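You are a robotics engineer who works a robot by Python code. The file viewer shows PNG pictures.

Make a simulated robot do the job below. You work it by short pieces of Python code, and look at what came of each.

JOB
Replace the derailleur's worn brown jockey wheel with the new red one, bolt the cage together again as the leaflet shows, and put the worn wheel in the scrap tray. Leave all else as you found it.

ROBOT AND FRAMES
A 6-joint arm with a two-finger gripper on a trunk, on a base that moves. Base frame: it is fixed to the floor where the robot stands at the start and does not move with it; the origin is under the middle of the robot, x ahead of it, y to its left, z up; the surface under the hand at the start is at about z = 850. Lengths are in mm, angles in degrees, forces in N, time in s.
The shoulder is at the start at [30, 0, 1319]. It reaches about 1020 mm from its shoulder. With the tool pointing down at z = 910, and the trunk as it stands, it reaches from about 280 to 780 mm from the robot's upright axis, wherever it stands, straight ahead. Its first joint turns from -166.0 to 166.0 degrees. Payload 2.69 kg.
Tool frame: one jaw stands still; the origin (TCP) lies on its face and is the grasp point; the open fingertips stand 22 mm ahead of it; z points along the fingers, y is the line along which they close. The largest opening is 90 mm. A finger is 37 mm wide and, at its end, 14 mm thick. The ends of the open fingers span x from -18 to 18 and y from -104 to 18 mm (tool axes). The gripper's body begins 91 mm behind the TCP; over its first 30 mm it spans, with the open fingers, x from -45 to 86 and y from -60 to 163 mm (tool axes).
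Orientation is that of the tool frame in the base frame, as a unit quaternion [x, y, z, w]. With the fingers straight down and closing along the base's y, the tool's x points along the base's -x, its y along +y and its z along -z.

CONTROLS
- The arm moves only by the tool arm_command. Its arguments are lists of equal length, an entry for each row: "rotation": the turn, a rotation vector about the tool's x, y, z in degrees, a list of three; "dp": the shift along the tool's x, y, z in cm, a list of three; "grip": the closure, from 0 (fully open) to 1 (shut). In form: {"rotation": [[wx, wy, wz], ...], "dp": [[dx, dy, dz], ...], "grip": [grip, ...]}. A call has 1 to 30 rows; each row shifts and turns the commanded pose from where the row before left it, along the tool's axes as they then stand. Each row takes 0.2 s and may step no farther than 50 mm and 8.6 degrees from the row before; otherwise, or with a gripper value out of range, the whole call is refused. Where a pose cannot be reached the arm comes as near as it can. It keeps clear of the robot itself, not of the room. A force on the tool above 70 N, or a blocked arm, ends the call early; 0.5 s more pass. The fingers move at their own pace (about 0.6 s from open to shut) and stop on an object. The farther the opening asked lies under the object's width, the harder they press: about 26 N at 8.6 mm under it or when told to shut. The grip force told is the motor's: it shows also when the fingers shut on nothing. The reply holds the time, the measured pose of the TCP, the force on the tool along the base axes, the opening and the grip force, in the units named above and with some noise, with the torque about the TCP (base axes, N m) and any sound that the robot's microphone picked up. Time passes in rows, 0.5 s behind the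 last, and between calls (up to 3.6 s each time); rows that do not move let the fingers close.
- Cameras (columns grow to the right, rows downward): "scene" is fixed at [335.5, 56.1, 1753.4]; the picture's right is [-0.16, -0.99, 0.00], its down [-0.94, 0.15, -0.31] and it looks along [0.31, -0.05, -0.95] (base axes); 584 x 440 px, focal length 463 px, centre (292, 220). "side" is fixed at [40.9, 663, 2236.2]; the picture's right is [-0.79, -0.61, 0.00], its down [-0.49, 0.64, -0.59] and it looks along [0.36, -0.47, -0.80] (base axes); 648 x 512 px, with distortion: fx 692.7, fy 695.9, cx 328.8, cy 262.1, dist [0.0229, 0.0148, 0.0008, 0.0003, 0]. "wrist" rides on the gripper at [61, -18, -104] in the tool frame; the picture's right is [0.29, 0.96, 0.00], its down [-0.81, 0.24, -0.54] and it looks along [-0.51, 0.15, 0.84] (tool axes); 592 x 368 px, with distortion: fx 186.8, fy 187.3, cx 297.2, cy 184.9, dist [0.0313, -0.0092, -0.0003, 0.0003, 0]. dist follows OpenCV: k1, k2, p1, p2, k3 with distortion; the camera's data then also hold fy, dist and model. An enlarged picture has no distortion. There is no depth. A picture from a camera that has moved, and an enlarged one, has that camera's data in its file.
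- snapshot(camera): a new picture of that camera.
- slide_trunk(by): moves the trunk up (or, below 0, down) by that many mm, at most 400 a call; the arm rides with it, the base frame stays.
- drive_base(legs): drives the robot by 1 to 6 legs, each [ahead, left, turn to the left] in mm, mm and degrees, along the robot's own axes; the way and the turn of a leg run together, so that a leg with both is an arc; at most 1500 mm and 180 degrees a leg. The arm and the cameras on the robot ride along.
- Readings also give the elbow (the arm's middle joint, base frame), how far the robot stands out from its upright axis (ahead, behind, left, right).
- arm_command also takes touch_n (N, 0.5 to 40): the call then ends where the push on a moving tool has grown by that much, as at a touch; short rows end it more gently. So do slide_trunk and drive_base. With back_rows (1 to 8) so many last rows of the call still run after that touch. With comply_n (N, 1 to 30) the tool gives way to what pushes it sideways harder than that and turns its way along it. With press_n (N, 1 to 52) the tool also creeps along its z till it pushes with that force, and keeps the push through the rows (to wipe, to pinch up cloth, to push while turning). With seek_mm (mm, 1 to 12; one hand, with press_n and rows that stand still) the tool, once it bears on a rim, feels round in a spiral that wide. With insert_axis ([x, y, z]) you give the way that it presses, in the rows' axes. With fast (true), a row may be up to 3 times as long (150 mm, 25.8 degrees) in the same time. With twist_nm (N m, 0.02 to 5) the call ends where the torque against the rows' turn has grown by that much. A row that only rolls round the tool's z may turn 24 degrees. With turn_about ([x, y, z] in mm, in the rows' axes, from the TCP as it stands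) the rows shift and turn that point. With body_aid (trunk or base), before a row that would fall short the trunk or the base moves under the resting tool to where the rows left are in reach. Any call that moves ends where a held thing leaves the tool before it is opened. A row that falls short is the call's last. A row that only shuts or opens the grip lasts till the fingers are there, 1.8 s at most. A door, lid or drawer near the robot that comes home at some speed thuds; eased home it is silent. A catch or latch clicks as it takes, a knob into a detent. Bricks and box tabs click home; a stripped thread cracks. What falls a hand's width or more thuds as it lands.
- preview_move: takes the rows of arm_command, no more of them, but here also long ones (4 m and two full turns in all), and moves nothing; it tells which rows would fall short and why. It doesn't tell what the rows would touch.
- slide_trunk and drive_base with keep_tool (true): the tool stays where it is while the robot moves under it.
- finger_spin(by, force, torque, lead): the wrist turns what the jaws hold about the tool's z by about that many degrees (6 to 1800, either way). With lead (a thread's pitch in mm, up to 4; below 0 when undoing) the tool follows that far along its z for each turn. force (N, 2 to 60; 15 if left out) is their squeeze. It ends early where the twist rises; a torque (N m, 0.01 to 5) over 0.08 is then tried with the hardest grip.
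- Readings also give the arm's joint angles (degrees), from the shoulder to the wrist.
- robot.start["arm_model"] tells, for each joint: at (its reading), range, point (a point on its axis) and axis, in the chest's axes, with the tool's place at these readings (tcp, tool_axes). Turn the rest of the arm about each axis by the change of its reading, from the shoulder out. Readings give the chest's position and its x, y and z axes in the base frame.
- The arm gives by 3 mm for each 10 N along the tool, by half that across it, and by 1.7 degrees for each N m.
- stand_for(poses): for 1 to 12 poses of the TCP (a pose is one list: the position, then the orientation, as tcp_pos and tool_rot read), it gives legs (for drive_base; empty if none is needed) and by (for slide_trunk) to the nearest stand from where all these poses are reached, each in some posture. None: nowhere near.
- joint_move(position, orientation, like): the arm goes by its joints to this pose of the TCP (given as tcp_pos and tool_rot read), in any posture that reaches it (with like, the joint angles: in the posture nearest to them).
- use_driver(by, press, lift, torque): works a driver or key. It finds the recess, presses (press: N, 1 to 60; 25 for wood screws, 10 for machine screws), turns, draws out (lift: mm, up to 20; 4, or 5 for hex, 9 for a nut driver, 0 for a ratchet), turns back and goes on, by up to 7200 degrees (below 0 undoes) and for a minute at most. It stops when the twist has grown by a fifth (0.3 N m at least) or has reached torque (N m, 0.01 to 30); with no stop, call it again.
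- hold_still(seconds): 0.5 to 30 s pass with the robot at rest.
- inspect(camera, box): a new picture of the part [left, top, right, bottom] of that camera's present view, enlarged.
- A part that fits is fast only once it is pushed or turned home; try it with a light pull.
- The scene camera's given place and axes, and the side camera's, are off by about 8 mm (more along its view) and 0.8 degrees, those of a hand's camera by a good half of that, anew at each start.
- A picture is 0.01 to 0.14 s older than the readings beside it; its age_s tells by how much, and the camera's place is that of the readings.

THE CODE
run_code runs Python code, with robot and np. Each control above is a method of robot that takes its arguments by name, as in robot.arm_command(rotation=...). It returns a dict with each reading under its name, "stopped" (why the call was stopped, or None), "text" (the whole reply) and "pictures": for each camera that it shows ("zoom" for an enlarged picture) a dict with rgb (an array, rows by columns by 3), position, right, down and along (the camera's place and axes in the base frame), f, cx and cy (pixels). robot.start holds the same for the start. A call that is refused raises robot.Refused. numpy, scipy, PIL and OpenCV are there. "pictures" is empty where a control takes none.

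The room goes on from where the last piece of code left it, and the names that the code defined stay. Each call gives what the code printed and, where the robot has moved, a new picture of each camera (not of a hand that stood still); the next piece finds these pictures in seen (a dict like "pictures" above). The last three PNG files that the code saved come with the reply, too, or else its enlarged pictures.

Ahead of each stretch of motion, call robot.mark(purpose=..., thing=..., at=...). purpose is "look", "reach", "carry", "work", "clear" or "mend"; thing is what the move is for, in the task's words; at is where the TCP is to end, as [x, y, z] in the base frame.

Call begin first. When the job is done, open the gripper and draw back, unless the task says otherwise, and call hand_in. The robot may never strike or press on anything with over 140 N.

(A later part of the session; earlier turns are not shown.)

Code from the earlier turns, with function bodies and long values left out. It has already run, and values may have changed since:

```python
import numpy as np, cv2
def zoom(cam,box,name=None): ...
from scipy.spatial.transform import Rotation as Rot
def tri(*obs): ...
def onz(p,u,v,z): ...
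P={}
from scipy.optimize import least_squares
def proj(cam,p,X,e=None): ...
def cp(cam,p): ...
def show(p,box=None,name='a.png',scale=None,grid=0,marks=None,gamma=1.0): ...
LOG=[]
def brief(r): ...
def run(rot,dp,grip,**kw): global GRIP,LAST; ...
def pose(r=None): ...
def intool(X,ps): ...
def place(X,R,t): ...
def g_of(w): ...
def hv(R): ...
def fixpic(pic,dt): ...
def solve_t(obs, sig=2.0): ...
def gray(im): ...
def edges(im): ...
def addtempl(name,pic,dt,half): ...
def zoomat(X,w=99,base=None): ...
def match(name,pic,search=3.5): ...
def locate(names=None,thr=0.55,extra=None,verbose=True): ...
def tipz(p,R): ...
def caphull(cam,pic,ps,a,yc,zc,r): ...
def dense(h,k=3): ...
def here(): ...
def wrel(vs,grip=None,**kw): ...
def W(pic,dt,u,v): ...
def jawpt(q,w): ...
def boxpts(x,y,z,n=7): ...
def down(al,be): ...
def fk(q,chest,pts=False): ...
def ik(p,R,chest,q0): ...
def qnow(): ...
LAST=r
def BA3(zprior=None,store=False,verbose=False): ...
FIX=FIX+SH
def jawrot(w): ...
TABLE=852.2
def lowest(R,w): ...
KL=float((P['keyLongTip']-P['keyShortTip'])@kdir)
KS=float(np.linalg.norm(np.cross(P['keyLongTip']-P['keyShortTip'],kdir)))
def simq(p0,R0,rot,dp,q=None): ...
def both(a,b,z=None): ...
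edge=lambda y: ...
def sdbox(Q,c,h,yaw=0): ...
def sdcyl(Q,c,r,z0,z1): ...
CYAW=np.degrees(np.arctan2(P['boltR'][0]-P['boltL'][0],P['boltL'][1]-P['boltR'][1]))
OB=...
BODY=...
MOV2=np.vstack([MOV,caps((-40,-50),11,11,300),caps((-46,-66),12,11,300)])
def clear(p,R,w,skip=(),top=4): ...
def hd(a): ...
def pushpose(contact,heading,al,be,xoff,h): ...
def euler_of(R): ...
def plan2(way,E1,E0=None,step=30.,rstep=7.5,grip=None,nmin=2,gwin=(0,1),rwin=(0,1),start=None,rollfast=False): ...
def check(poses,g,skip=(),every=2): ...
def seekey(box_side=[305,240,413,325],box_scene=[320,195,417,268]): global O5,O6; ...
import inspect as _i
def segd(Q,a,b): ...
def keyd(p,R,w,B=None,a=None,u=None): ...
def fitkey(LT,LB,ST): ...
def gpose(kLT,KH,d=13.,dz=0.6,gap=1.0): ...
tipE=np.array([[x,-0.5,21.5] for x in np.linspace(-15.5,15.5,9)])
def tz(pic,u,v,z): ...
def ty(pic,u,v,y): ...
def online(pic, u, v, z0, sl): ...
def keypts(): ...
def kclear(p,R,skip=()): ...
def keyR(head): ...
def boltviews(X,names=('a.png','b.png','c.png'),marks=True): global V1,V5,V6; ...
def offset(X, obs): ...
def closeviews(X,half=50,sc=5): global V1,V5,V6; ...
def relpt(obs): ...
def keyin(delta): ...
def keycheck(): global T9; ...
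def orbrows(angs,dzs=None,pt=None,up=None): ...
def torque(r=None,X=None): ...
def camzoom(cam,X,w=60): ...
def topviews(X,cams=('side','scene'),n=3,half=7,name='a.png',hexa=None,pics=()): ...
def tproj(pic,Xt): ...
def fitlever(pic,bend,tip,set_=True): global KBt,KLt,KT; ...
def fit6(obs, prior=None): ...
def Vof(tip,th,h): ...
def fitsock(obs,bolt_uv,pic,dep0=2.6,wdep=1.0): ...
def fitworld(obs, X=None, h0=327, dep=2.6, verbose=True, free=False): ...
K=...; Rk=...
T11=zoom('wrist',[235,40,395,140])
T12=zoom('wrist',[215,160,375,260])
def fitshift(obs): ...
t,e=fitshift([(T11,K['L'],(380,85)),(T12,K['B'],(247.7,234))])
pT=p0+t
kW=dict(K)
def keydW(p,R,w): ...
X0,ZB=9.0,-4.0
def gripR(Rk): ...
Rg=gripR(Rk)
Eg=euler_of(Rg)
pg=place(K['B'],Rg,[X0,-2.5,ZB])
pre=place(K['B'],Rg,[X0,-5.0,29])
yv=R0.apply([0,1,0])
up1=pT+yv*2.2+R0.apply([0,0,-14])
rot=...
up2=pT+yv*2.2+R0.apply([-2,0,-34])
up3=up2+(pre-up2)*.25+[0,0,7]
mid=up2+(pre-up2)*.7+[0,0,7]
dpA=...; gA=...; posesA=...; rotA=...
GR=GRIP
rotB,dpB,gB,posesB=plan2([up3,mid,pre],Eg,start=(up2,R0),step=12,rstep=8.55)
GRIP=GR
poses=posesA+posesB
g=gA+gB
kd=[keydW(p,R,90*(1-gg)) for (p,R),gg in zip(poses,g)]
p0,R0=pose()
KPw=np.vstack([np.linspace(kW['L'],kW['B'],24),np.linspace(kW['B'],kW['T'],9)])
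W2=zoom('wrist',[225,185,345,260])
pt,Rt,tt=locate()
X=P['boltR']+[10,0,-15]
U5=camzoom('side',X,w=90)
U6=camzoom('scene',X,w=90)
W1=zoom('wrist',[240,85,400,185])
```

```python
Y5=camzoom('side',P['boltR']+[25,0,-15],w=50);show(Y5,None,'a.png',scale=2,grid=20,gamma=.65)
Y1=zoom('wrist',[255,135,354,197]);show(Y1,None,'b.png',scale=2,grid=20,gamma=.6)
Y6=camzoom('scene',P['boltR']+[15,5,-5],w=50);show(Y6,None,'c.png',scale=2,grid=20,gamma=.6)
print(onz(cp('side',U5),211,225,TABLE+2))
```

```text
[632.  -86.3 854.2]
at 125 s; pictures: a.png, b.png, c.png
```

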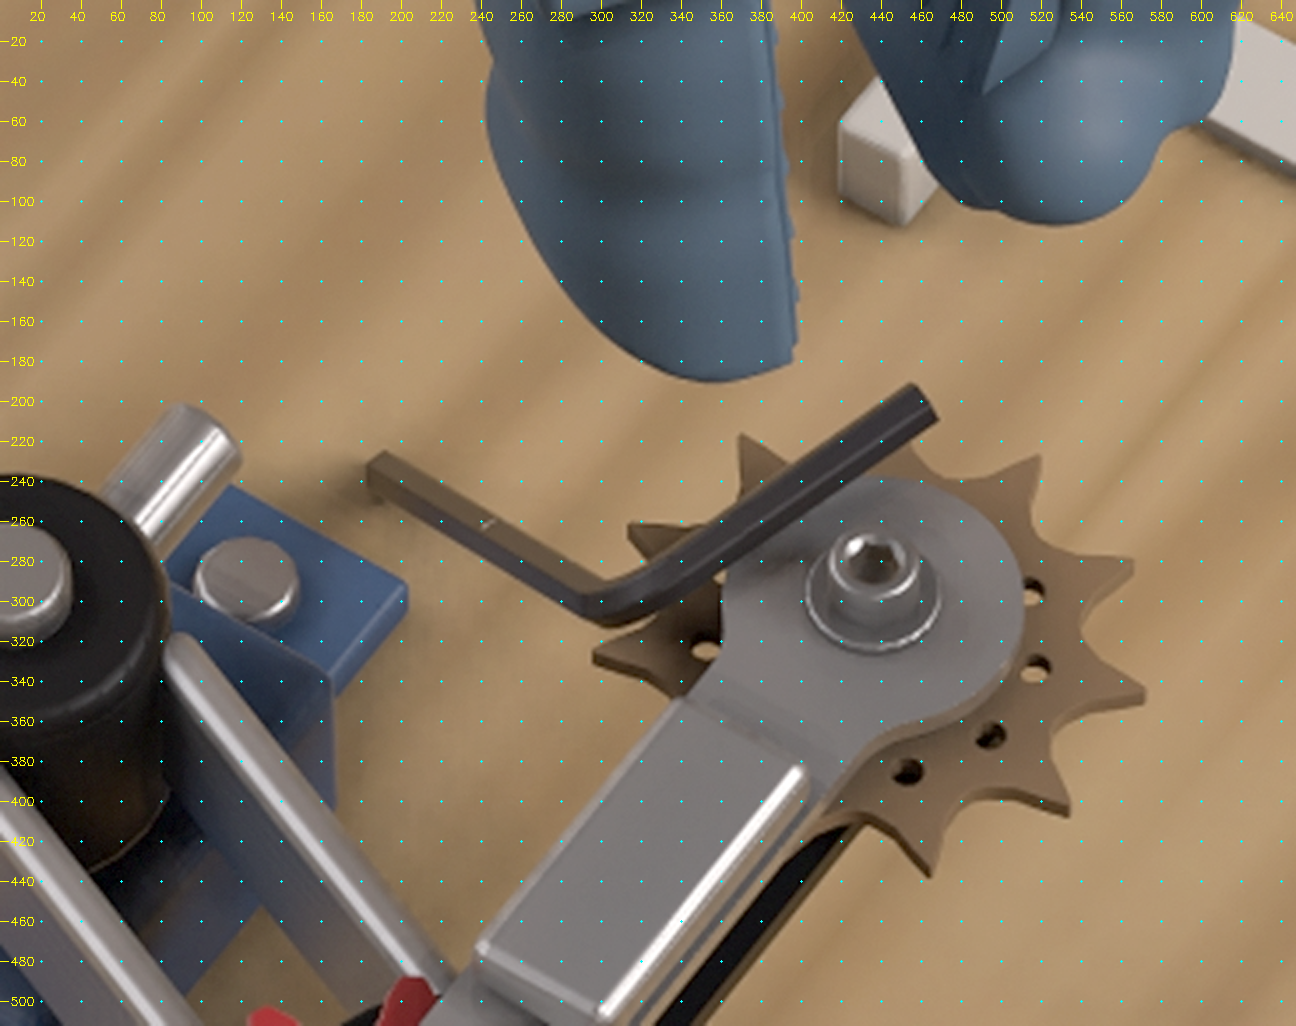

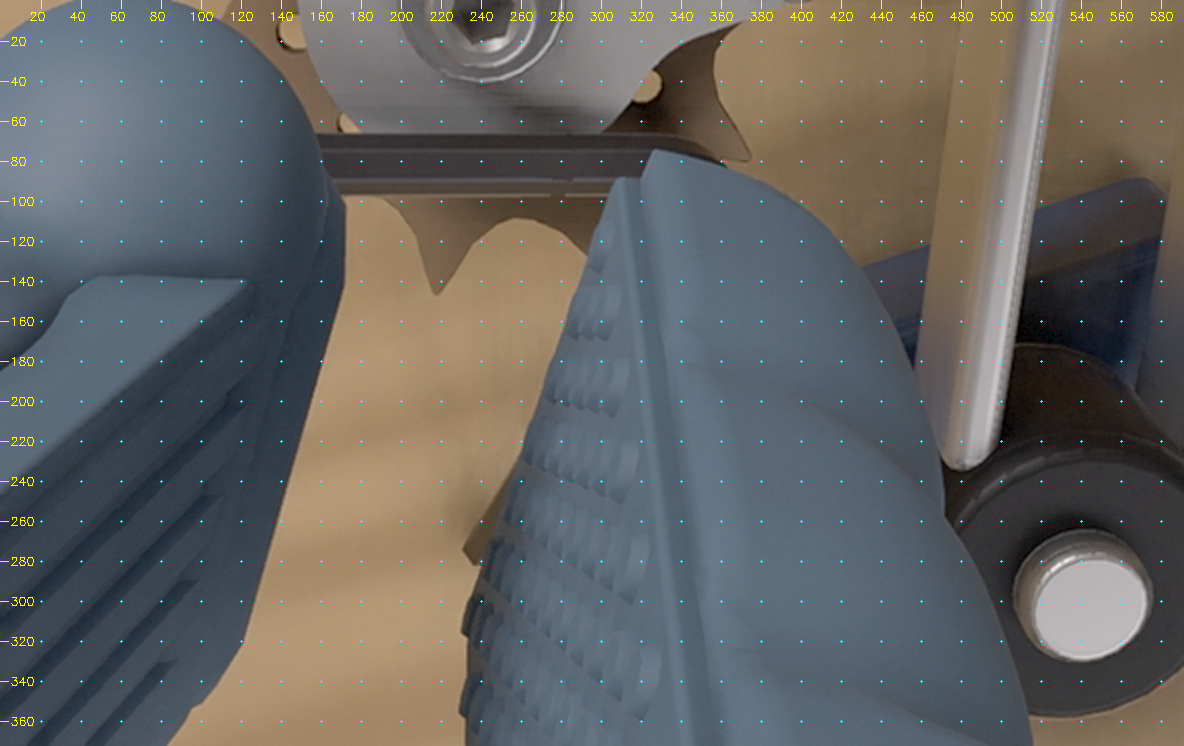

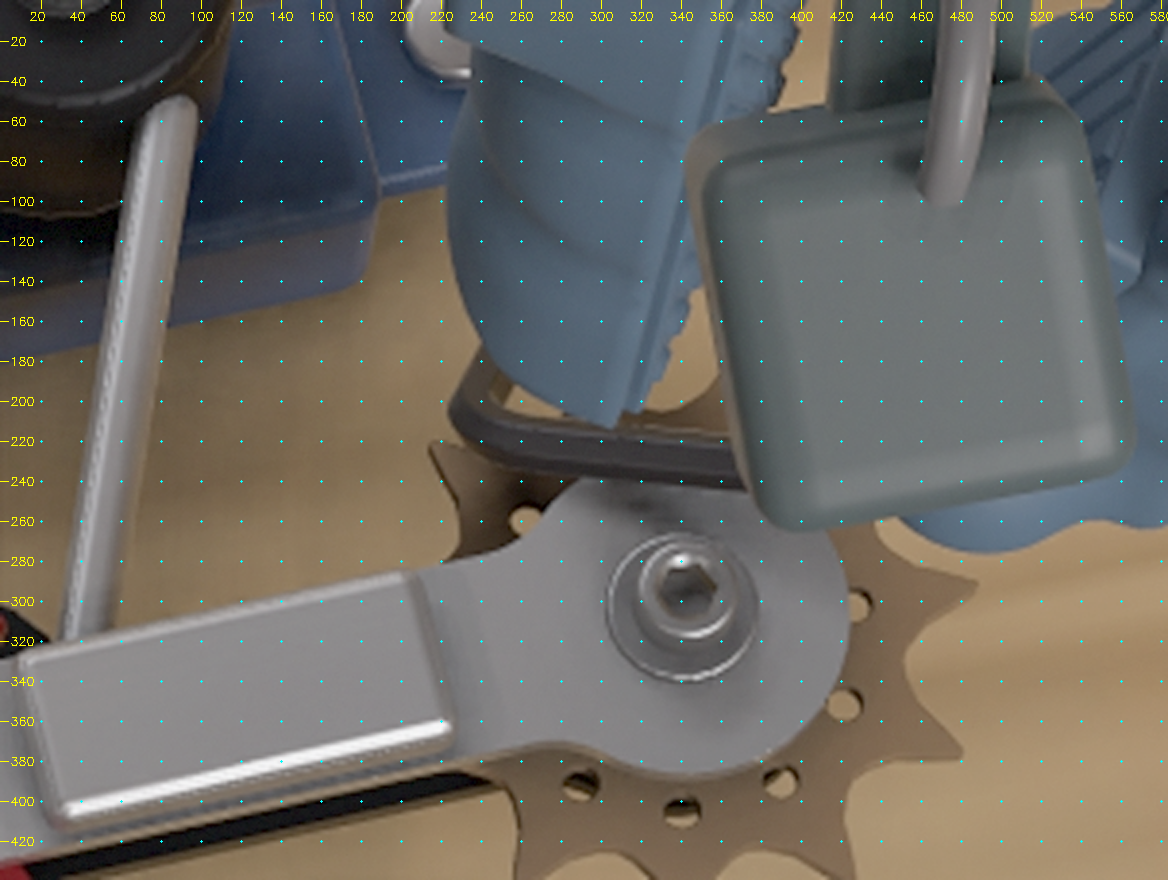

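```python
def fitfree(obs,v0,extra=None):
    # v: rotvec(deg) of the key frame (x long arm from the bend, -z short arm), bend position
    def mk(v):
        Rk=Rot.from_rotvec(np.radians(v[:3]));B=np.array(v[3:6]);return dict(B=B,L=B+Rk.apply([KL,0,0]),T=B+Rk.apply([0,0,-KS])),Rk
    def f(v):
        K,_=mk(v);out=[]
        for cam,pic,n,uv,w in obs:
            if len(n)==1: out+=list((proj(cam,pic,K[n])-np.array(uv,float))*w)
            else:
                a,b=proj(cam,pic,np.array([K[n[0]],K[n[1]]]));d=(b-a)/np.linalg.norm(b-a);e=np.array(uv,float)-a;out.append((d[0]*e[1]-d[1]*e[0])*w)
        return np.r_[out,extra(K) if extra else []]
    s=least_squares(f,v0);K,Rk=mk(s.x);print({n:K[n].round(1).tolist() for n in K},s.fun.round(1));return K,Rk,s.x
def v_of(B,L,T):
    a=(L-B)/np.linalg.norm(L-B);u=T-B;u=u-a*(a@u);u/=np.linalg.norm(u)
    return np.r_[Rot.from_matrix(np.column_stack([a,np.cross(-u,a),-u])).as_rotvec(degrees=True),B]
Y1f=fixpic(Y1,tt)
obs=[('side',Y5,'L',(188,236),1),('side',Y5,'T',(462,200),1),('side',Y5,'BL',(240,266.5),1),('side',Y5,'BL',(280,290),1),('side',Y5,'BT',(360,274),1),('side',Y5,'BT',(420,231),1),
 ('wrist',Y1f,'BT',(180,81.5),1),('wrist',Y1f,'BT',(280,81.5),1),('wrist',Y1f,'L',(240,279),.3),('scene',Y6,'BT',(300,225.5),1),('scene',Y6,'BT',(360,230.5),1),('scene',Y6,'BL',(243,190),.7)]
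kW,kWR,kv=fitfree(obs,v_of(np.array([577,-52,922.]),np.array([632,-86,854.]),np.array([562,-82,925.])),extra=lambda K:[(K['L'][2]-TABLE-1.6)*2])
a=kWR.apply([1,0,0]);u=kWR.apply([0,0,-1]);n=np.cross(a,u);print('long',a.round(2),np.degrees(np.arcsin(a[2])),np.degrees(np.arctan2(a[1],a[0])),'short',u.round(2),np.degrees(np.arcsin(u[2])),np.degrees(np.arctan2(u[1],u[0])),'normal',n.round(2))
KPw=np.vstack([np.linspace(kW['L'],kW['B'],24),np.linspace(kW['B'],kW['T'],12)])
for nm,f in OB.items(): print(nm,round(float(f(KPw).min())-2,1),end='; ')
show(Y5,None,'a.png',scale=2,grid=20,gamma=.65,marks=[(proj('side',Y5,KPw),(0,255,0))])
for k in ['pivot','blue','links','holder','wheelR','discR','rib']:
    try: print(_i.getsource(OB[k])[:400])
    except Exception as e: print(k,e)
```

```text
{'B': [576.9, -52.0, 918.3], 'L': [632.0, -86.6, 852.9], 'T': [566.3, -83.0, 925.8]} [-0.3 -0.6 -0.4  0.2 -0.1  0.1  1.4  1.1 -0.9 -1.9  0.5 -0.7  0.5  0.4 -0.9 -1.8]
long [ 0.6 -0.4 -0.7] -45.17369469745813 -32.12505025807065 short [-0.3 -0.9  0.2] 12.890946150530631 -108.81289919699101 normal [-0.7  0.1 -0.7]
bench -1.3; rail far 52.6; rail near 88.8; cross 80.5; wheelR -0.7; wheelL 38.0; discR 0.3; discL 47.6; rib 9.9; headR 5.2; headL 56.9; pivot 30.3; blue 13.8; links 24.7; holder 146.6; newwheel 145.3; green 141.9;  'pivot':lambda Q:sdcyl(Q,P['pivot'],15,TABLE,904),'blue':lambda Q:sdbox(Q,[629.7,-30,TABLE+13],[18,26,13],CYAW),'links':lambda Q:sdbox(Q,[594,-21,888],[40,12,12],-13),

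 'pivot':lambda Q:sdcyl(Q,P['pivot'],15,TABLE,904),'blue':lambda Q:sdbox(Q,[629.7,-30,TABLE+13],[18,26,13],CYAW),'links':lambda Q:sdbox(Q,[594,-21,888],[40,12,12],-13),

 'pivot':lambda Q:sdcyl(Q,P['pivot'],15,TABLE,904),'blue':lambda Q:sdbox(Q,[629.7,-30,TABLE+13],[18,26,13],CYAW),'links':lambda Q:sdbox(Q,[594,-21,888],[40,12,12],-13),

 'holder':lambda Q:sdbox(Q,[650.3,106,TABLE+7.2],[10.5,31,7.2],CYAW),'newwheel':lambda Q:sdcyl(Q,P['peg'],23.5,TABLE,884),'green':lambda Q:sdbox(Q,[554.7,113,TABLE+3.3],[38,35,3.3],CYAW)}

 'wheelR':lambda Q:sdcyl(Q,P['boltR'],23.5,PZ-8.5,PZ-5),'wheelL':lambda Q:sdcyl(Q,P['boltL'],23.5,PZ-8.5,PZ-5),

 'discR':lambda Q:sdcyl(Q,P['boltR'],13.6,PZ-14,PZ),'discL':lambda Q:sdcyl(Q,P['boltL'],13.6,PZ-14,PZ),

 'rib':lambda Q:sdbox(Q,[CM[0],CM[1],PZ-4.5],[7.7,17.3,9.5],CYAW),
at 125 s; pictures: a.png
```

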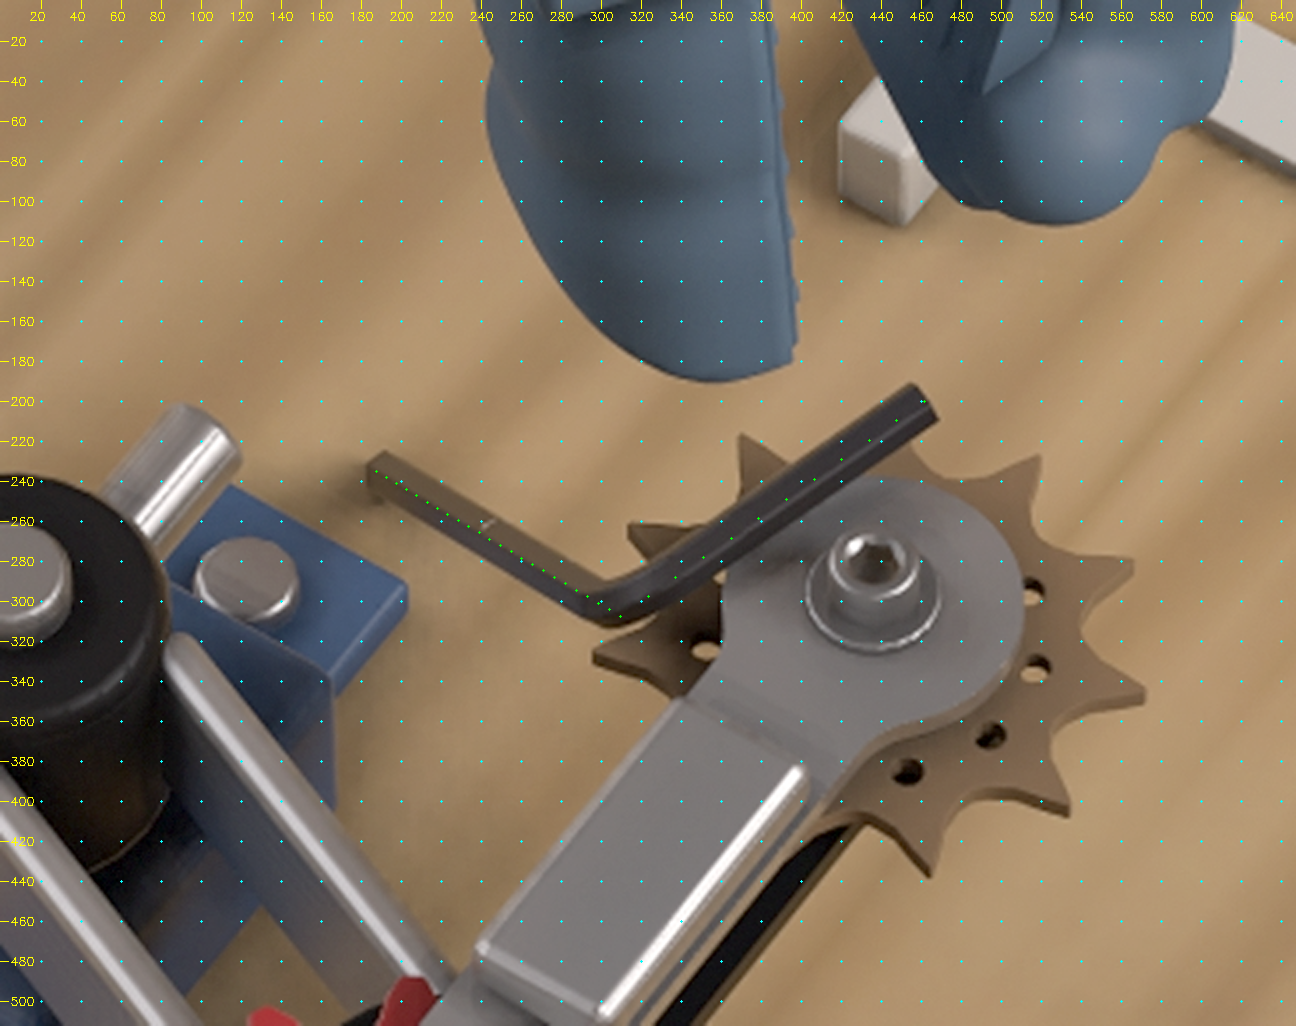

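```python
from scipy.spatial import cKDTree
NUBZ=2.0
def grasp_long(K,Rk,k,phi,s,x0,gap=0.0):
    a=Rk.apply([1,0,0]);u=Rk.apply([0,0,-1]);n=np.cross(a,u)
    y=Rot.from_rotvec(a*np.radians(60*k)).apply(n);w=np.cross(y,a)
    z=a*np.cos(np.radians(phi))+w*np.sin(np.radians(phi))
    R=Rot.from_matrix(np.column_stack([np.cross(y,z),y,z]))
    return place(K['B']+a*s,R,[x0,-2.5-gap,NUBZ]),R
TF=cKDTree(FIX);TM={w:cKDTree(jawpt(MOV2,w)) for w in (2,10)};TB=cKDTree(BODY)
SH=np.linspace(kW['B']+kWR.apply([0,0,-5]),kW['T'],12)
res=[]
for k in range(6):
  for phi in range(-75,76,15):
    for s in (20,28,36,44,52):
      for x0 in (-8,0,8):
        p,R=grasp_long(kW,kWR,k,phi,s,x0,1.0)
        z=R.apply([0,0,1])
        if z[2]>-0.45: continue
        c=clear(p,R,10,(),1)[0]
        if c[0]<1.5: continue
        c2=min(clear(p-z*d,R,10,(),1)[0][0] for d in (10,20,35))
        St=intool(SH,(p,R));cs=min(min(TF.query(St+[0,0,d])[0].min(),TM[10].query(St+[0,0,d])[0].min()) for d in (0,10,20,30))-2.3
        cs=min(cs,TM[2].query(St)[0].min()-2.3)
        res.append((round(min(c[0],c2),1),round(cs,1),k,phi,s,x0,c[1:],euler_of(R).round(0).tolist(),round(np.degrees(np.arccos(-z[2])))))
res=[r_ for r_ in res if r_[1]>1.5 and r_[0]>1.5]
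print(len(res))
for r_ in sorted(res,key=lambda r:(abs(r[3]),-r[0]))[:70]: print(r_)
```

```text
0
at 125 s; pictures: none, as the robot has not moved
```

```python
res=[]
for k in range(6):
  for phi in range(-90,91,10):
    for s in (12,20,28,36,44,52):
      for x0 in (-9,0,9):
        p,R=grasp_long(kW,kWR,k,phi,s,x0,1.0)
        z=R.apply([0,0,1])
        if z[2]>-0.25: continue
        c=clear(p,R,9,(),1)[0]
        if c[0]<-3: continue
        c2=min(clear(p-z*d,R,9,(),1)[0] for d in (10,25))
        St=intool(SH,(p,R));cs=min(TF.query(St)[0].min(),TM[10].query(St)[0].min(),TM[2].query(St)[0].min())-2.3
        res.append((c[0],c2[0],round(float(cs),1),k,phi,s,x0,c[1:],c2[1:],euler_of(R).round(0).tolist(),round(np.degrees(np.arccos(-z[2])))))
print(len(res))
for r_ in sorted(res,key=lambda r:-min(r[0],r[1],r[2]))[:60]: print(r_)
```

```text
200
(2.7, 7.3, 24.1, 5, -70, 44, -9, ('mov', 'pivot'), ('mov', 'pivot'), [140.0, -8.0, -26.0], 27)
(3.2, 2.4, 11.6, 5, -60, 36, -9, ('fix', 'wheelR'), ('fix', 'wheelR'), [140.0, -8.0, -16.0], 18)
(2.1, 7.1, 18.7, 5, -60, 44, -9, ('mov', 'pivot'), ('mov', 'pivot'), [140.0, -8.0, -16.0], 18)
(2.8, 1.5, 11.9, 3, 70, 36, 9, ('fix', 'blue'), ('mov', 'discR'), [-97.0, 42.0, 53.0], 63)
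(1.5, 4.9, 11.7, 5, -50, 44, -9, ('mov', 'pivot'), ('fix', 'wheelR'), [140.0, -8.0, -6.0], 10)
(1.3, 6.3, 22.7, 5, -70, 52, 0, ('mov', 'blue'), ('mov', 'blue'), [140.0, -8.0, -26.0], 27)
(1.2, 5.0, 17.0, 5, -70, 36, -9, ('mov', 'blue'), ('fix', 'wheelR'), [140.0, -8.0, -26.0], 27)
(1.0, 1.4, 10.6, 3, 70, 44, 0, ('fix', 'blue'), ('mov', 'discR'), [-97.0, 42.0, 53.0], 63)
(0.9, 6.1, 29.7, 5, -80, 44, -9, ('mov', 'blue'), ('mov', 'blue'), [140.0, -8.0, -36.0], 37)
(0.7, 5.2, 10.7, 3, 60, 44, 9, ('fix', 'blue'), ('mov', 'discR'), [-97.0, 42.0, 43.0], 57)
(0.6, 5.8, 16.2, 5, -60, 52, 0, ('mov', 'pivot'), ('mov', 'pivot'), [140.0, -8.0, -16.0], 18)
(0.3, 4.2, 21.0, 2, 70, 44, 9, ('fix', 'blue'), ('fix', 'blue'), [-40.0, 8.0, 26.0], 27)
(0.3, 1.6, 5.4, 5, -40, 44, -9, ('fix', 'wheelR'), ('fix', 'wheelR'), [140.0, -8.0, 4.0], 9)
(0.0, 2.5, 9.5, 5, -50, 52, 0, ('mov', 'blue'), ('fix', 'wheelR'), [140.0, -8.0, -6.0], 10)
(1.1, -0.1, 10.3, 5, -60, 44, 0, ('mov', 'blue'), ('fix', 'wheelR'), [140.0, -8.0, -16.0], 18)
(-0.2, 0.5, 14.0, 5, -80, 28, -9, ('fix', 'wheelR'), ('fix', 'wheelR'), [140.0, -8.0, -36.0], 37)
(-0.3, 4.8, 28.3, 5, -80, 52, 0, ('mov', 'blue'), ('mov', 'blue'), [140.0, -8.0, -36.0], 37)
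(-0.5, 2.1, 14.3, 2, 60, 52, 0, ('fix', 'blue'), ('fix', 'blue'), [-40.0, 8.0, 16.0], 18)
(-0.5, 3.4, 19.6, 2, 70, 52, 0, ('fix', 'blue'), ('fix', 'blue'), [-40.0, 8.0, 26.0], 27)
(1.2, -0.6, 3.0, 3, 40, 52, 9, ('fix', 'wheelR'), ('mov', 'discR'), [-97.0, 42.0, 23.0], 47)
(0.8, -0.6, 4.8, 3, 50, 44, 9, ('fix', 'blue'), ('mov', 'wheelR'), [-97.0, 42.0, 33.0], 51)
(-0.6, 1.7, 8.9, 3, 70, 52, -9, ('fix', 'blue'), ('mov', 'discR'), [-97.0, 42.0, 53.0], 63)
(-0.6, -0.7, 10.7, 0, -60, 44, -9, ('body', 'bench'), ('fix', 'wheelR'), [83.0, -42.0, -43.0], 57)
(-0.7, 3.6, 15.3, 5, -70, 44, 0, ('mov', 'blue'), ('fix', 'wheelR'), [140.0, -8.0, -26.0], 27)
(-0.0, -1.0, 8.3, 2, 60, 36, 9, ('mov', 'wheelR'), ('mov', 'wheelR'), [-40.0, 8.0, 16.0], 18)
(1.5, -1.0, 5.3, 3, 60, 36, 9, ('fix', 'wheelR'), ('mov', 'discR'), [-97.0, 42.0, 43.0], 57)
(-1.0, 7.0, 37.1, 5, -80, 52, -9, ('fix', 'bench'), ('fix', 'bench'), [140.0, -8.0, -36.0], 37)
(-1.1, 4.3, 7.9, 3, 50, 52, 9, ('mov', 'bench'), ('mov', 'wheelR'), [-97.0, 42.0, 33.0], 51)
(1.7, -1.1, 6.7, 5, -50, 36, -9, ('fix', 'wheelR'), ('fix', 'wheelR'), [140.0, -8.0, -6.0], 10)
(-1.2, 2.9, 15.4, 2, 60, 44, 9, ('fix', 'blue'), ('fix', 'blue'), [-40.0, 8.0, 16.0], 18)
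(-1.3, 6.3, 21.9, 5, -80, 36, -9, ('mov', 'blue'), ('mov', 'blue'), [140.0, -8.0, -36.0], 37)
(-1.3, -0.7, 13.0, 5, -80, 36, 0, ('fix', 'wheelR'), ('fix', 'wheelR'), [140.0, -8.0, -36.0], 37)
(-1.4, 1.0, 14.0, 5, -90, 44, 9, ('mov', 'blue'), ('fix', 'wheelR'), [140.0, -8.0, -46.0], 46)
(-1.4, 7.0, 31.6, 5, -70, 52, -9, ('mov', 'blue'), ('mov', 'blue'), [140.0, -8.0, -26.0], 27)
(-1.5, 3.4, 26.4, 2, 80, 44, 9, ('fix', 'blue'), ('fix', 'blue'), [-40.0, 8.0, 36.0], 37)
(0.7, -1.6, 3.7, 3, 60, 44, 0, ('fix', 'blue'), ('mov', 'discR'), [-97.0, 42.0, 43.0], 57)
(-1.6, 4.0, 30.9, 5, -90, 44, -9, ('mov', 'blue'), ('mov', 'blue'), [140.0, -8.0, -46.0], 46)
(-1.6, -1.6, 10.9, 5, -70, 28, -9, ('fix', 'wheelR'), ('fix', 'wheelR'), [140.0, -8.0, -26.0], 27)
(1.7, -1.6, 3.2, 5, -50, 44, 0, ('mov', 'links'), ('fix', 'wheelR'), [140.0, -8.0, -6.0], 10)
(-1.7, -1.7, 5.3, 0, -60, 36, -9, ('fix', 'wheelR'), ('fix', 'wheelR'), [83.0, -42.0, -43.0], 57)
(-1.7, -0.1, 9.4, 0, -60, 52, 0, ('body', 'bench'), ('fix', 'wheelR'), [83.0, -42.0, -43.0], 57)
(-1.7, -1.7, 4.8, 0, -50, 44, -9, ('fix', 'wheelR'), ('fix', 'discR'), [83.0, -42.0, -33.0], 51)
(-1.7, -1.7, 2.0, 1, 20, 20, 9, ('mov', 'wheelR'), ('mov', 'wheelR'), [7.0, -32.0, -13.0], 34)
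(-1.7, -1.7, 5.5, 1, 20, 28, 9, ('fix', 'links'), ('mov', 'wheelR'), [7.0, -32.0, -13.0], 34)
(-1.7, -1.4, 4.9, 1, 30, 20, 9, ('mov', 'wheelR'), ('mov', 'wheelR'), [7.0, -32.0, -3.0], 32)
(-1.7, -1.7, 0.2, 1, 30, 28, 0, ('mov', 'wheelR'), ('mov', 'wheelR'), [7.0, -32.0, -3.0], 32)
(-1.7, -0.6, 4.9, 1, 40, 20, 9, ('fix', 'links'), ('mov', 'wheelR'), [7.0, -32.0, 7.0], 32)
(-1.7, -1.7, 2.7, 1, 40, 28, 0, ('mov', 'wheelR'), ('mov', 'wheelR'), [7.0, -32.0, 7.0], 32)
(-0.8, -1.7, 8.0, 1, 40, 36, 0, ('fix', 'blue'), ('fix', 'links'), [7.0, -32.0, 7.0], 32)
(-1.7, -1.7, 5.5, 1, 50, 28, 0, ('mov', 'wheelR'), ('mov', 'wheelR'), [7.0, -32.0, 17.0], 36)
(-1.7, -1.7, 2.3, 1, 50, 36, -9, ('mov', 'wheelR'), ('mov', 'wheelR'), [7.0, -32.0, 17.0], 36)
(-1.5, -1.7, 2.7, 2, 50, 36, 9, ('mov', 'wheelR'), ('mov', 'wheelR'), [-40.0, 8.0, 6.0], 10)
(-1.7, -1.7, 2.3, 2, 50, 44, 0, ('mov', 'wheelR'), ('mov', 'wheelR'), [-40.0, 8.0, 6.0], 10)
(-1.7, -1.7, 1.7, 2, 60, 28, 9, ('mov', 'wheelR'), ('mov', 'wheelR'), [-40.0, 8.0, 16.0], 18)
(-1.7, 2.5, 13.7, 2, 70, 36, 9, ('fix', 'blue'), ('mov', 'wheelR'), [-40.0, 8.0, 26.0], 27)
(-1.3, -1.7, 10.7, 2, 90, 44, -9, ('fix', 'blue'), ('mov', 'wheelR'), [-40.0, 8.0, 46.0], 46)
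(-1.7, -1.4, 3.9, 3, 60, 52, -9, ('fix', 'blue'), ('mov', 'discR'), [-97.0, 42.0, 43.0], 57)
(-1.7, 4.1, 9.4, 3, 60, 52, 0, ('fix', 'blue'), ('mov', 'discR'), [-97.0, 42.0, 43.0], 57)
(-1.6, -1.7, 8.2, 5, -90, 20, -9, ('fix', 'wheelR'), ('fix', 'wheelR'), [140.0, -8.0, -46.0], 46)
(-1.7, -1.7, 6.0, 5, -80, 20, -9, ('fix', 'wheelR'), ('fix', 'wheelR'), [140.0, -8.0, -36.0], 37)
at 125 s; pictures: none, as the robot has not moved
```

```python
pin,e=tri((cp('side',U5),165,218),(cp('scene',U6),230,56));print(pin,e)
pin0,e=tri((cp('side',U5),143,244),(cp('scene',U6),181,63));print(pin0,e)
for a,b in [((198,277),(220,131)),((220,262),(274,118)),((22,330),(41,51))]:
    print(tri((cp('side',U5),*a),(cp('scene',U6),*b)))
def boxpts(c,h,yaw):
    import itertools
    pts=[]
    for sx,sy in itertools.product((-1,1),(-1,1)):
        pts+=list(np.linspace([sx*h[0],sy*h[1],-h[2]],[sx*h[0],sy*h[1],h[2]],8))
    for sg in (-1,1):
        pts+=list(np.linspace([sg*h[0],-h[1],h[2]],[sg*h[0],h[1],h[2]],14))+list(np.linspace([-h[0],sg*h[1],h[2]],[h[0],sg*h[1],h[2]],14))
    return Rot.from_euler('z',yaw,degrees=True).apply(pts)+c
bp=boxpts([629.7,-30,TABLE+13],[18,26,13],CYAW);lp=boxpts([594,-21,888],[40,12,12],-13)
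cy=np.array([P['pivot']+15*hd(a)+[0,0,dz] for a in range(0,360,10) for dz in (0,-25)])
for cam,pic,nm in (('side',U5,'a.png'),('scene',U6,'b.png')):
    show(pic,[0,0,450,470],nm,scale=2,grid=20,gamma=.65,marks=[(proj(cam,pic,bp),(255,0,0)),(proj(cam,pic,lp),(255,255,0)),(proj(cam,pic,cy),(0,255,0))])
```

```text
[630.7 -60.1 889.7] [0.2, 0.2]
[628.2 -44.4 895.4] [0.9, 0.9]
(array([611.6, -53.8, 879. ]), [0.4, 0.4])
(array([619. , -74. , 858.2]), [0.3, 0.3])
(array([647.4,  -4.9, 873.9]), [0.2, 0.2])
at 125 s; pictures: a.png, b.png
```

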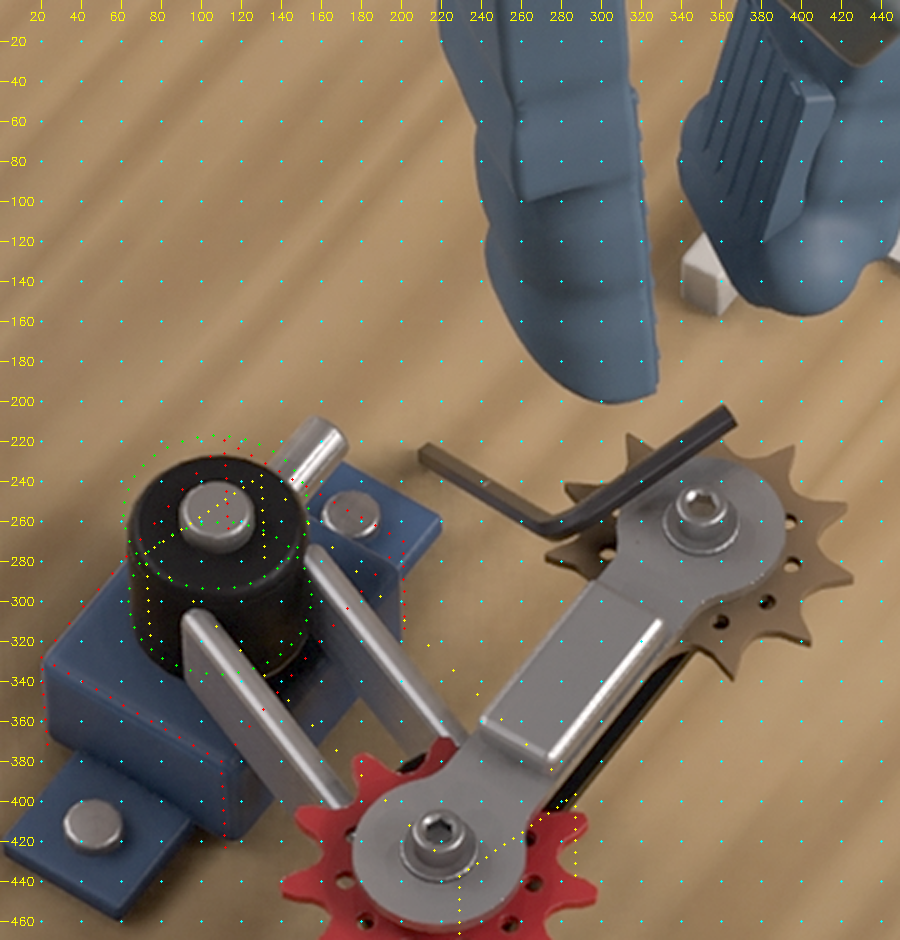

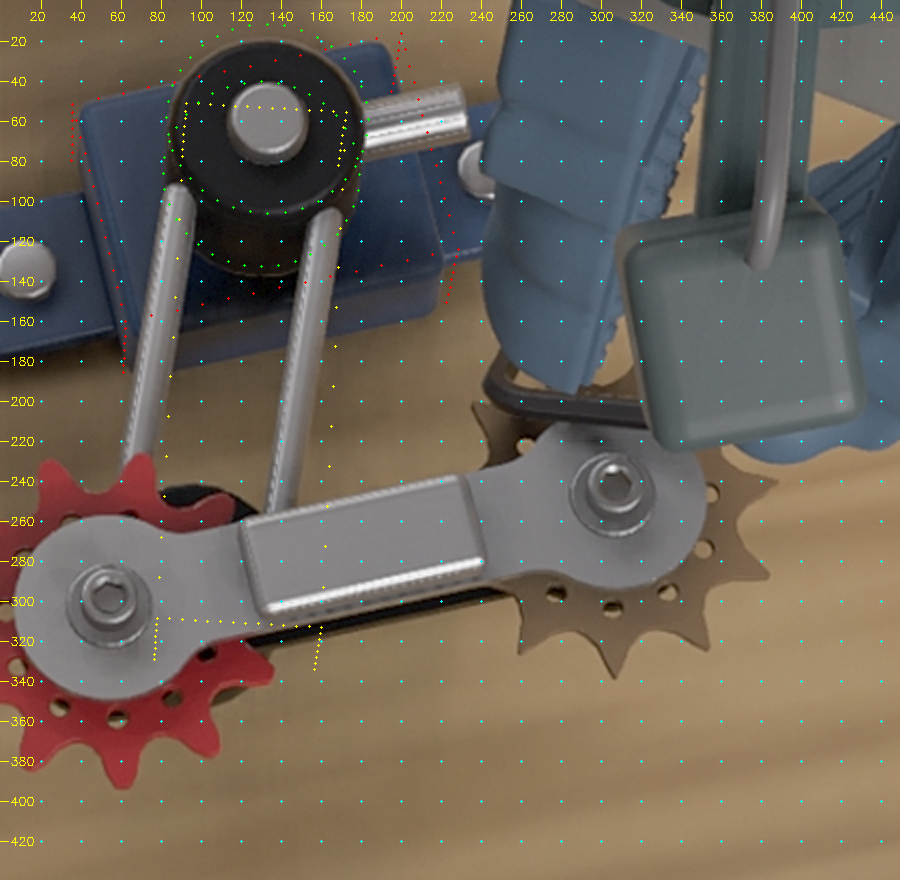

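```python
OB['blue']=lambda Q:sdbox(Q,[629.7,-29.7,TABLE+12],[17.5,25,12],CYAW)
OB['pivot']=lambda Q:np.minimum(sdcyl(Q,P['pivot'],14.5,TABLE,901.5),sdcyl(Q,P['pivot'],6,TABLE,904))
OB['links']=lambda Q:sdbox(Q,[592,-18.5,888],[34,11,10.5],-17)
OB['pin']=lambda Q:segd(Q,np.array([629.8,-44,890.5]),np.array([630.6,-57.5,890.5]))-4.3
OB['tab']=lambda Q:sdbox(Q,[631.5,-63,TABLE+3],[12,10,3],CYAW)
from scipy.optimize import minimize
near=['bench','wheelR','discR','rib','headR','pivot','blue','links','pin','tab']
def gclear(p,R,w):
    Q=p+R.apply(np.vstack([FIX,jawpt(MOV2,w),BODY]));return min(float(OB[n](Q).min()) for n in near)
out=[]
for k0,ph0,x00 in ((5,-60,-6),(2,60,6),(3,60,6),(0,-60,-6),(4.5,-50,-6),(1.5,50,6),(2.5,50,6),(5.5,-50,-6)):
  for ph in (40,50,60,70):
    def cost(v):
        p,R=grasp_long(kW,kWR,k0,np.sign(ph0)*ph,v[0],np.clip(v[1],-8,8),0.8);z=R.apply([0,0,1])
        return -min(gclear(p,R,8),gclear(p-z*12,R,8),gclear(p-z*25,R,8))
    best=min((cost([s,x]),s,x) for s in range(28,58,2) for x in (0,4*np.sign(x00),8*np.sign(x00)))
    p,R=grasp_long(kW,kWR,k0,np.sign(ph0)*ph,best[1],best[2],0.8)
    print(k0,ph,round(-best[0],1),best[1:],euler_of(R).round(0),clear(p,R,8,(),3),round(TF.query(intool(SH,(p,R)))[0].min(),1),round(TM[10].query(intool(SH,(p,R)))[0].min(),1))
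```

```text
5 40 0.1 (48, np.int64(-8)) [140.  -8.   4.] [(0.1, 'mov', 'blue'), (0.7, 'fix', 'wheelR'), (1.9, 'mov', 'pivot')] 8.8 35.1
5 50 3.3 (44, np.int64(-8)) [140.  -8.  -6.] [(3.3, 'mov', 'pin'), (3.6, 'mov', 'pivot'), (4.0, 'fix', 'wheelR')] 13.1 35.5
5 60 3.6 (46, np.int64(-8)) [140.  -8. -16.] [(3.6, 'mov', 'pivot'), (4.7, 'mov', 'blue'), (5.3, 'mov', 'pin')] 21.6 38.8
5 70 4.3 (46, np.int64(-8)) [140.  -8. -26.] [(4.3, 'mov', 'pivot'), (5.5, 'mov', 'blue'), (5.6, 'fix', 'bench')] 27.3 38.5
2 40 -1.7 (50, 0) [-40.   8.  -4.] [(-1.7, 'fix', 'blue'), (-1.7, 'mov', 'wheelR'), (2.0, 'mov', 'discR')] 15.0 2.0
2 50 -0.8 (44, np.int64(8)) [-40.   8.   6.] [(-0.8, 'fix', 'blue'), (1.3, 'mov', 'wheelR'), (4.3, 'fix', 'pin')] 23.6 12.2
2 60 1.5 (42, np.int64(8)) [-40.   8.  16.] [(2.5, 'fix', 'blue'), (3.2, 'fix', 'pin'), (4.6, 'mov', 'wheelR')] 27.6 15.1
2 70 2.3 (44, np.int64(8)) [-40.   8.  26.] [(2.3, 'fix', 'blue'), (3.0, 'fix', 'tab'), (3.2, 'fix', 'pin')] 33.7 22.3
3 40 -0.4 (56, np.int64(8)) [-97.  42.  23.] [(-0.4, 'mov', 'bench'), (1.5, 'fix', 'wheelR'), (3.1, 'fix', 'pin')] 6.2 28.3
3 50 0.0 (52, np.int64(8)) [-97.  42.  33.] [(0.0, 'mov', 'bench'), (0.1, 'fix', 'pin'), (1.1, 'fix', 'blue')] 9.2 30.5
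3 60 1.9 (42, np.int64(8)) [-97.  42.  43.] [(1.9, 'fix', 'pin'), (3.7, 'fix', 'blue'), (3.7, 'fix', 'wheelR')] 10.4 29.8
3 70 3.9 (40, np.int64(8)) [-97.  42.  53.] [(0.2, 'body', 'rail near'), (3.9, 'fix', 'blue'), (4.7, 'mov', 'bench')] 17.0 31.4
0 40 -3.1 (56, np.int64(-8)) [ 83. -42. -23.] [(-3.1, 'fix', 'bench'), (-1.6, 'fix', 'wheelR'), (-1.1, 'fix', 'discR')] 6.2 28.1
0 50 -1.6 (52, np.int64(-8)) [ 83. -42. -33.] [(-1.6, 'fix', 'bench'), (-1.1, 'fix', 'wheelR'), (0.1, 'fix', 'blue')] 9.2 30.5
0 60 -1.0 (42, np.int64(-8)) [ 83. -42. -43.] [(-1.0, 'fix', 'wheelR'), (1.5, 'body', 'bench'), (2.9, 'fix', 'blue')] 10.4 29.8
0 70 -2.4 (30, np.int64(-8)) [ 83. -42. -53.] [(-2.4, 'body', 'bench'), (-1.7, 'fix', 'discR'), (-1.5, 'fix', 'wheelR')] 8.1 23.3
4.5 40 -1.7 (32, np.int64(-4)) [161.  13.   3.] [(-1.7, 'mov', 'pivot'), (-1.6, 'fix', 'wheelR'), (-0.5, 'mov', 'pin')] 9.2 26.3
4.5 50 -1.7 (30, 0) [161.  13.  -7.] [(-1.7, 'fix', 'wheelR'), (-1.7, 'mov', 'pivot'), (0.1, 'mov', 'links')] 6.1 22.4
4.5 60 -1.8 (28, 0) [161.  13. -17.] [(-1.8, 'mov', 'pivot'), (-1.7, 'fix', 'wheelR'), (-0.4, 'mov', 'links')] 5.5 19.6
4.5 70 -2.2 (48, np.int64(-4)) [161.  13. -27.] [(-2.2, 'mov', 'blue'), (-2.1, 'mov', 'links'), (-1.2, 'mov', 'pivot')] 30.4 37.2
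1.5 40 -1.4 (36, np.int64(8)) [-19. -13.  -3.] [(-0.1, 'mov', 'wheelR'), (0.2, 'fix', 'blue'), (2.4, 'fix', 'pin')] 16.6 10.0
1.5 50 -1.4 (36, np.int64(8)) [-19. -13.   7.] [(-1.2, 'fix', 'blue'), (-0.7, 'fix', 'pin'), (2.8, 'mov', 'wheelR')] 21.5 15.4
1.5 60 -1.7 (28, np.int64(8)) [-19. -13.  17.] [(-1.4, 'mov', 'wheelR'), (-1.0, 'fix', 'blue'), (2.8, 'mov', 'discR')] 18.4 12.0
1.5 70 -0.9 (46, np.int64(8)) [-19. -13.  27.] [(-0.7, 'fix', 'pin'), (-0.7, 'fix', 'tab'), (1.6, 'fix', 'blue')] 36.3 30.9
2.5 40 -1.7 (56, np.int64(8)) [-64.  28.   3.] [(-1.7, 'mov', 'wheelR'), (-0.0, 'fix', 'blue'), (4.7, 'fix', 'tab')] 19.7 14.6
2.5 50 -1.5 (56, np.int64(8)) [-64.  28.  13.] [(-1.5, 'fix', 'blue'), (3.2, 'fix', 'tab'), (4.4, 'fix', 'pin')] 25.6 19.7
2.5 60 0.2 (44, np.int64(8)) [-64.  28.  23.] [(0.2, 'fix', 'blue'), (2.7, 'mov', 'wheelR'), (4.7, 'fix', 'pin')] 24.2 18.8
2.5 70 0.8 (42, np.int64(8)) [-64.  28.  33.] [(0.8, 'fix', 'blue'), (5.1, 'mov', 'wheelR'), (6.2, 'fix', 'pin')] 27.5 21.9
5.5 40 -1.4 (56, np.int64(-4)) [116. -28.  -3.] [(-1.4, 'fix', 'wheelR'), (-1.0, 'mov', 'pin'), (1.1, 'mov', 'blue')] 1.6 35.3
5.5 50 0.4 (50, np.int64(-8)) [116. -28. -13.] [(0.8, 'mov', 'pin'), (0.9, 'fix', 'wheelR'), (3.2, 'fix', 'bench')] 10.3 37.3
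5.5 60 3.7 (46, np.int64(-8)) [116. -28. -23.] [(3.8, 'fix', 'wheelR'), (4.0, 'fix', 'bench'), (4.6, 'fix', 'tab')] 15.0 37.2
5.5 70 5.2 (42, np.int64(-8)) [116. -28. -33.] [(5.2, 'fix', 'bench'), (5.6, 'fix', 'tab'), (5.8, 'fix', 'wheelR')] 19.1 34.4
at 125 s; pictures: none, as the robot has not moved
```

```python
pg,Rg=grasp_long(kW,kWR,5,-55,45,-8,0.3);Eg=euler_of(Rg);print(pg,Eg,clear(pg,Rg,8.5,(),3))
print({n:intool(kW[n],(pg,Rg)).round(1) for n in 'LBT'})
pa,_=grasp_long(kW,kWR,5,-55,45,-8,1.8)
for d in (0,8,16,24,32,40,50): print(d,clear(pa-Rg.apply([0,0,d]),Rg,9,(),2),keydW(pa-Rg.apply([0,0,d]),Rg,9))
pre=pa-Rg.apply([0,0,46])
p0,R0=pose();pT=p0+tt
rot,dp,g,poses=plan2([pT+[10,0,-2],pre-Rg.apply([0,0,22]),pre],Eg,start=(pT,R0),step=14,rstep=8.55,grip=g_of(9),rwin=[(0,.72),(0,.8),(0,.8)])
print(len(rot),[keydW(p,R,10) for p,R in poses]);check(poses,g,every=1)
```

```text
[608.2 -76.4 886.5] [139.6  -8.1 -10.8] [(2.7, 'mov', 'pivot'), (4.0, 'mov', 'pin'), (4.4, 'mov', 'blue')]
{'L': array([30.7, -2.8, 29.1]), 'B': array([-44.9,  -2.8, -23.8]), 'T': array([-35.2,  26.3, -37.6])}
0 [(3.5, 'mov', 'pivot'), (4.1, 'mov', 'pin')] 1.6
8 [(4.3, 'mov', 'pin'), (6.8, 'fix', 'wheelR')] 1.6
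16 [(6.2, 'mov', 'pin'), (6.7, 'fix', 'wheelR')] 1.6
24 [(8.7, 'fix', 'wheelR'), (11.2, 'mov', 'pin')] 1.6
32 [(6.8, 'fix', 'wheelR'), (16.1, 'fix', 'discR')] 5.4
40 [(7.4, 'fix', 'wheelR'), (17.2, 'fix', 'discR')] 11.5
50 [(11.2, 'fix', 'wheelR'), (19.1, 'fix', 'discR')] 18.2
35 [np.float64(36.0), np.float64(36.0), np.float64(35.9), np.float64(35.6), np.float64(35.1), np.float64(34.3), np.float64(33.3), np.float64(32.5), np.float64(31.7), np.float64(30.9), np.float64(29.9), np.float64(29.0), np.float64(28.4), np.float64(28.1), np.float64(28.3), np.float64(29.0), np.float64(30.5), np.float64(29.4), np.float64(28.2), np.float64(27.1), np.float64(26.1), np.float64(25.2), np.float64(24.3), np.float64(23.6), np.float64(22.7), np.float64(22.0), np.float64(21.2), np.float64(20.6), np.float64(20.1), np.float64(19.6), np.float64(19.2), np.float64(18.8), np.float64(18.5), np.float64(17.6), np.float64(16.3)]
rows 35 clear (9.2, 'fix', 'wheelR', 34) ik err 3.1 end q [  11.9   43.5  112.9   22.5   31.9 -172. ] min|j6| 17.0 max dq [ 1.1  0.9  1.5  5.3  2.5 14.5]
at 125 s; pictures: none, as the robot has not moved
```

```python
ch=np.array(LAST['chest position'])
def ikfree(p,R,ch,q0):
    def f(q):
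        a,B=fk(q,ch);return np.r_[a-p,np.degrees((B.inv()*R).as_rotvec())*4]
    return least_squares(f,q0).x
for k in (4.9,5,5.1,5.2):
  for ph in (-50,-55,-60):
    p,R=grasp_long(kW,kWR,k,ph,45,-8,0.8)
    print(k,ph,euler_of(R).round(0),round(gclear(p,R,8.5),1),[[int(ikfree(pp,R,ch+[0,0,dz],np.array([12,45,112,20,30,-170.]))[5]) for pp in (p,p-R.apply([0,0,46]))] for dz in (0,-80,-140)])
```

```text
4.9 -50 [144.  -4.  -5.] 1.1 [[-167, -164], [-162, -161], [-160, -159]]
4.9 -55 [144.  -4. -10.] 1.1 [[-168, -166], [-164, -163], [-162, -161]]
4.9 -60 [144.  -4. -15.] 1.2 [[-169, -168], [-166, -165], [-164, -163]]
5 -50 [140.  -8.  -6.] 2.9 [[-178, -173], [-169, -166], [-164, -162]]
5 -55 [140.  -8. -11.] 3.1 [[-177, -173], [-170, -168], [-166, -164]]
5 -60 [140.  -8. -16.] 3.4 [[-176, -173], [-171, -169], [-167, -166]]
5.1 -50 [135. -12.  -7.] 2.4 [[-191, -184], [-177, -173], [-170, -167]]
5.1 -55 [135. -12. -12.] 5.3 [[-186, -181], [-177, -173], [-171, -168]]
5.1 -60 [135. -12. -17.] 5.9 [[-184, -180], [-177, -174], [-172, -170]]
5.2 -50 [131. -16.  -8.] 0.6 [[-204, -196], [-187, -180], [-176, -172]]
5.2 -55 [131. -16. -13.] 3.4 [[-197, -191], [-184, -180], [-176, -173]]
5.2 -60 [131. -16. -18.] 6.3 [[-192, -188], [-183, -179], [-177, -174]]
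at 125 s; pictures: none, as the robot has not moved
```

```python
GK,GPH,GS=5.05,-56,45
pg,Rg=grasp_long(kW,kWR,GK,GPH,GS,-8,0.3);Eg=euler_of(Rg);pa,_=grasp_long(kW,kWR,GK,GPH,GS,-8,1.8);pre=pa-Rg.apply([0,0,42])
print(Eg,clear(pg,Rg,8.5,(),3),clear(pa,Rg,9,(),3))
robot.mark(purpose='mend',thing='hex key',at=pg.tolist())
LAST=robot.slide_trunk(by=-140,keep_tool=True);brief(LAST)
pT,R0,tt=locate()
rot,dp,g,poses=plan2([pT+[10,0,-2],pre-Rg.apply([0,0,24]),pre],Eg,start=(pT,R0),step=14,rstep=8.55,grip=g_of(9),rwin=[(0,.75),(0,.8),(0,.8)])
print(len(rot),min(keydW(p,R,10) for p,R in poses));c,e=check(poses,g,every=1)
assert c>5 and e<.5
r=run(rot,dp,g)
pT,R0,tt=locate()
X=kW['B']+kWR.apply([40,0,0])+[0,0,15]
U5=camzoom('side',X,w=80);U6=camzoom('scene',X,w=80)
W1=zoom('wrist',[225,100,385,200])
tp=pT+R0.apply(tipE)
show(U5,None,'a.png',scale=2,grid=20,gamma=.65,marks=[(proj('side',U5,KPw),(0,255,0)),(proj('side',U5,tp),(255,0,0))])
show(U6,None,'b.png',scale=2,grid=20,gamma=.65,marks=[(proj('scene',U6,KPw),(0,255,0)),(proj('scene',U6,tp),(255,0,0))])
show(W1,None,'c.png',scale=2,grid=20,gamma=.6,marks=[(proj('wrist',fixpic(W1,tt),KPw),(0,255,0))])
```

```text
[137.4 -10.2 -12.1] [(3.9, 'mov', 'pivot'), (4.9, 'mov', 'pin'), (5.1, 'mov', 'blue')] [(4.7, 'mov', 'pivot'), (5.0, 'mov', 'blue'), (5.0, 'mov', 'pin')]
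t 127.4 tcp [578.1, -69.8, 983.1] yaw -32.4 lean [-6.51, 2.61] F [1.1, -0.9, -0.5] M [-0.01, -0.01, 0.03] w 12.8 gf 0.0 j7 25.7 stop: None
fix [-0.   1.1 -0.5] [('pivot', 0.66), ('boltL', 0.57), ('peg', 0.57), ('holeA', 0.91), ('holeB', 0.92), ('hldR', 0.78), ('g2', 0.78), ('g1', 0.68), ('g3', 0.8)] [1.3 1.9 6.8 0.3 0.2 0.2 0.7 0.9 1. ]
34 13.4
rows 34 clear (7.4, 'fix', 'wheelR', 33) ik err 0.0 end q [  13.6   28.2  112.9   20.4   46.9 -167.2] min|j6| 35.0 max dq [ 1.2  1.3  1.6  3.5  2.5 12.2]
t 135.0 tcp [609.6, -91.9, 926.5] yaw 137.1 lean [-2.0, 15.47] F [-0.5, -0.8, 0.6] M [-0.02, 0.02, 0.01] w 10.1 gf 0.0 j7 -167.1 stop: None
    ["joints allow a turn about the tool's z of: [340.0, 0.0]"]
fix [-0.5  0.5  0.2] [('blueR', 0.74), ('holeA', 0.94), ('holeB', 0.95), ('hldR', 0.86)] [3.4 1.3 0.6 0.5]
at 135 s; pictures: scene, wrist, side, a.png, b.png, c.png
```

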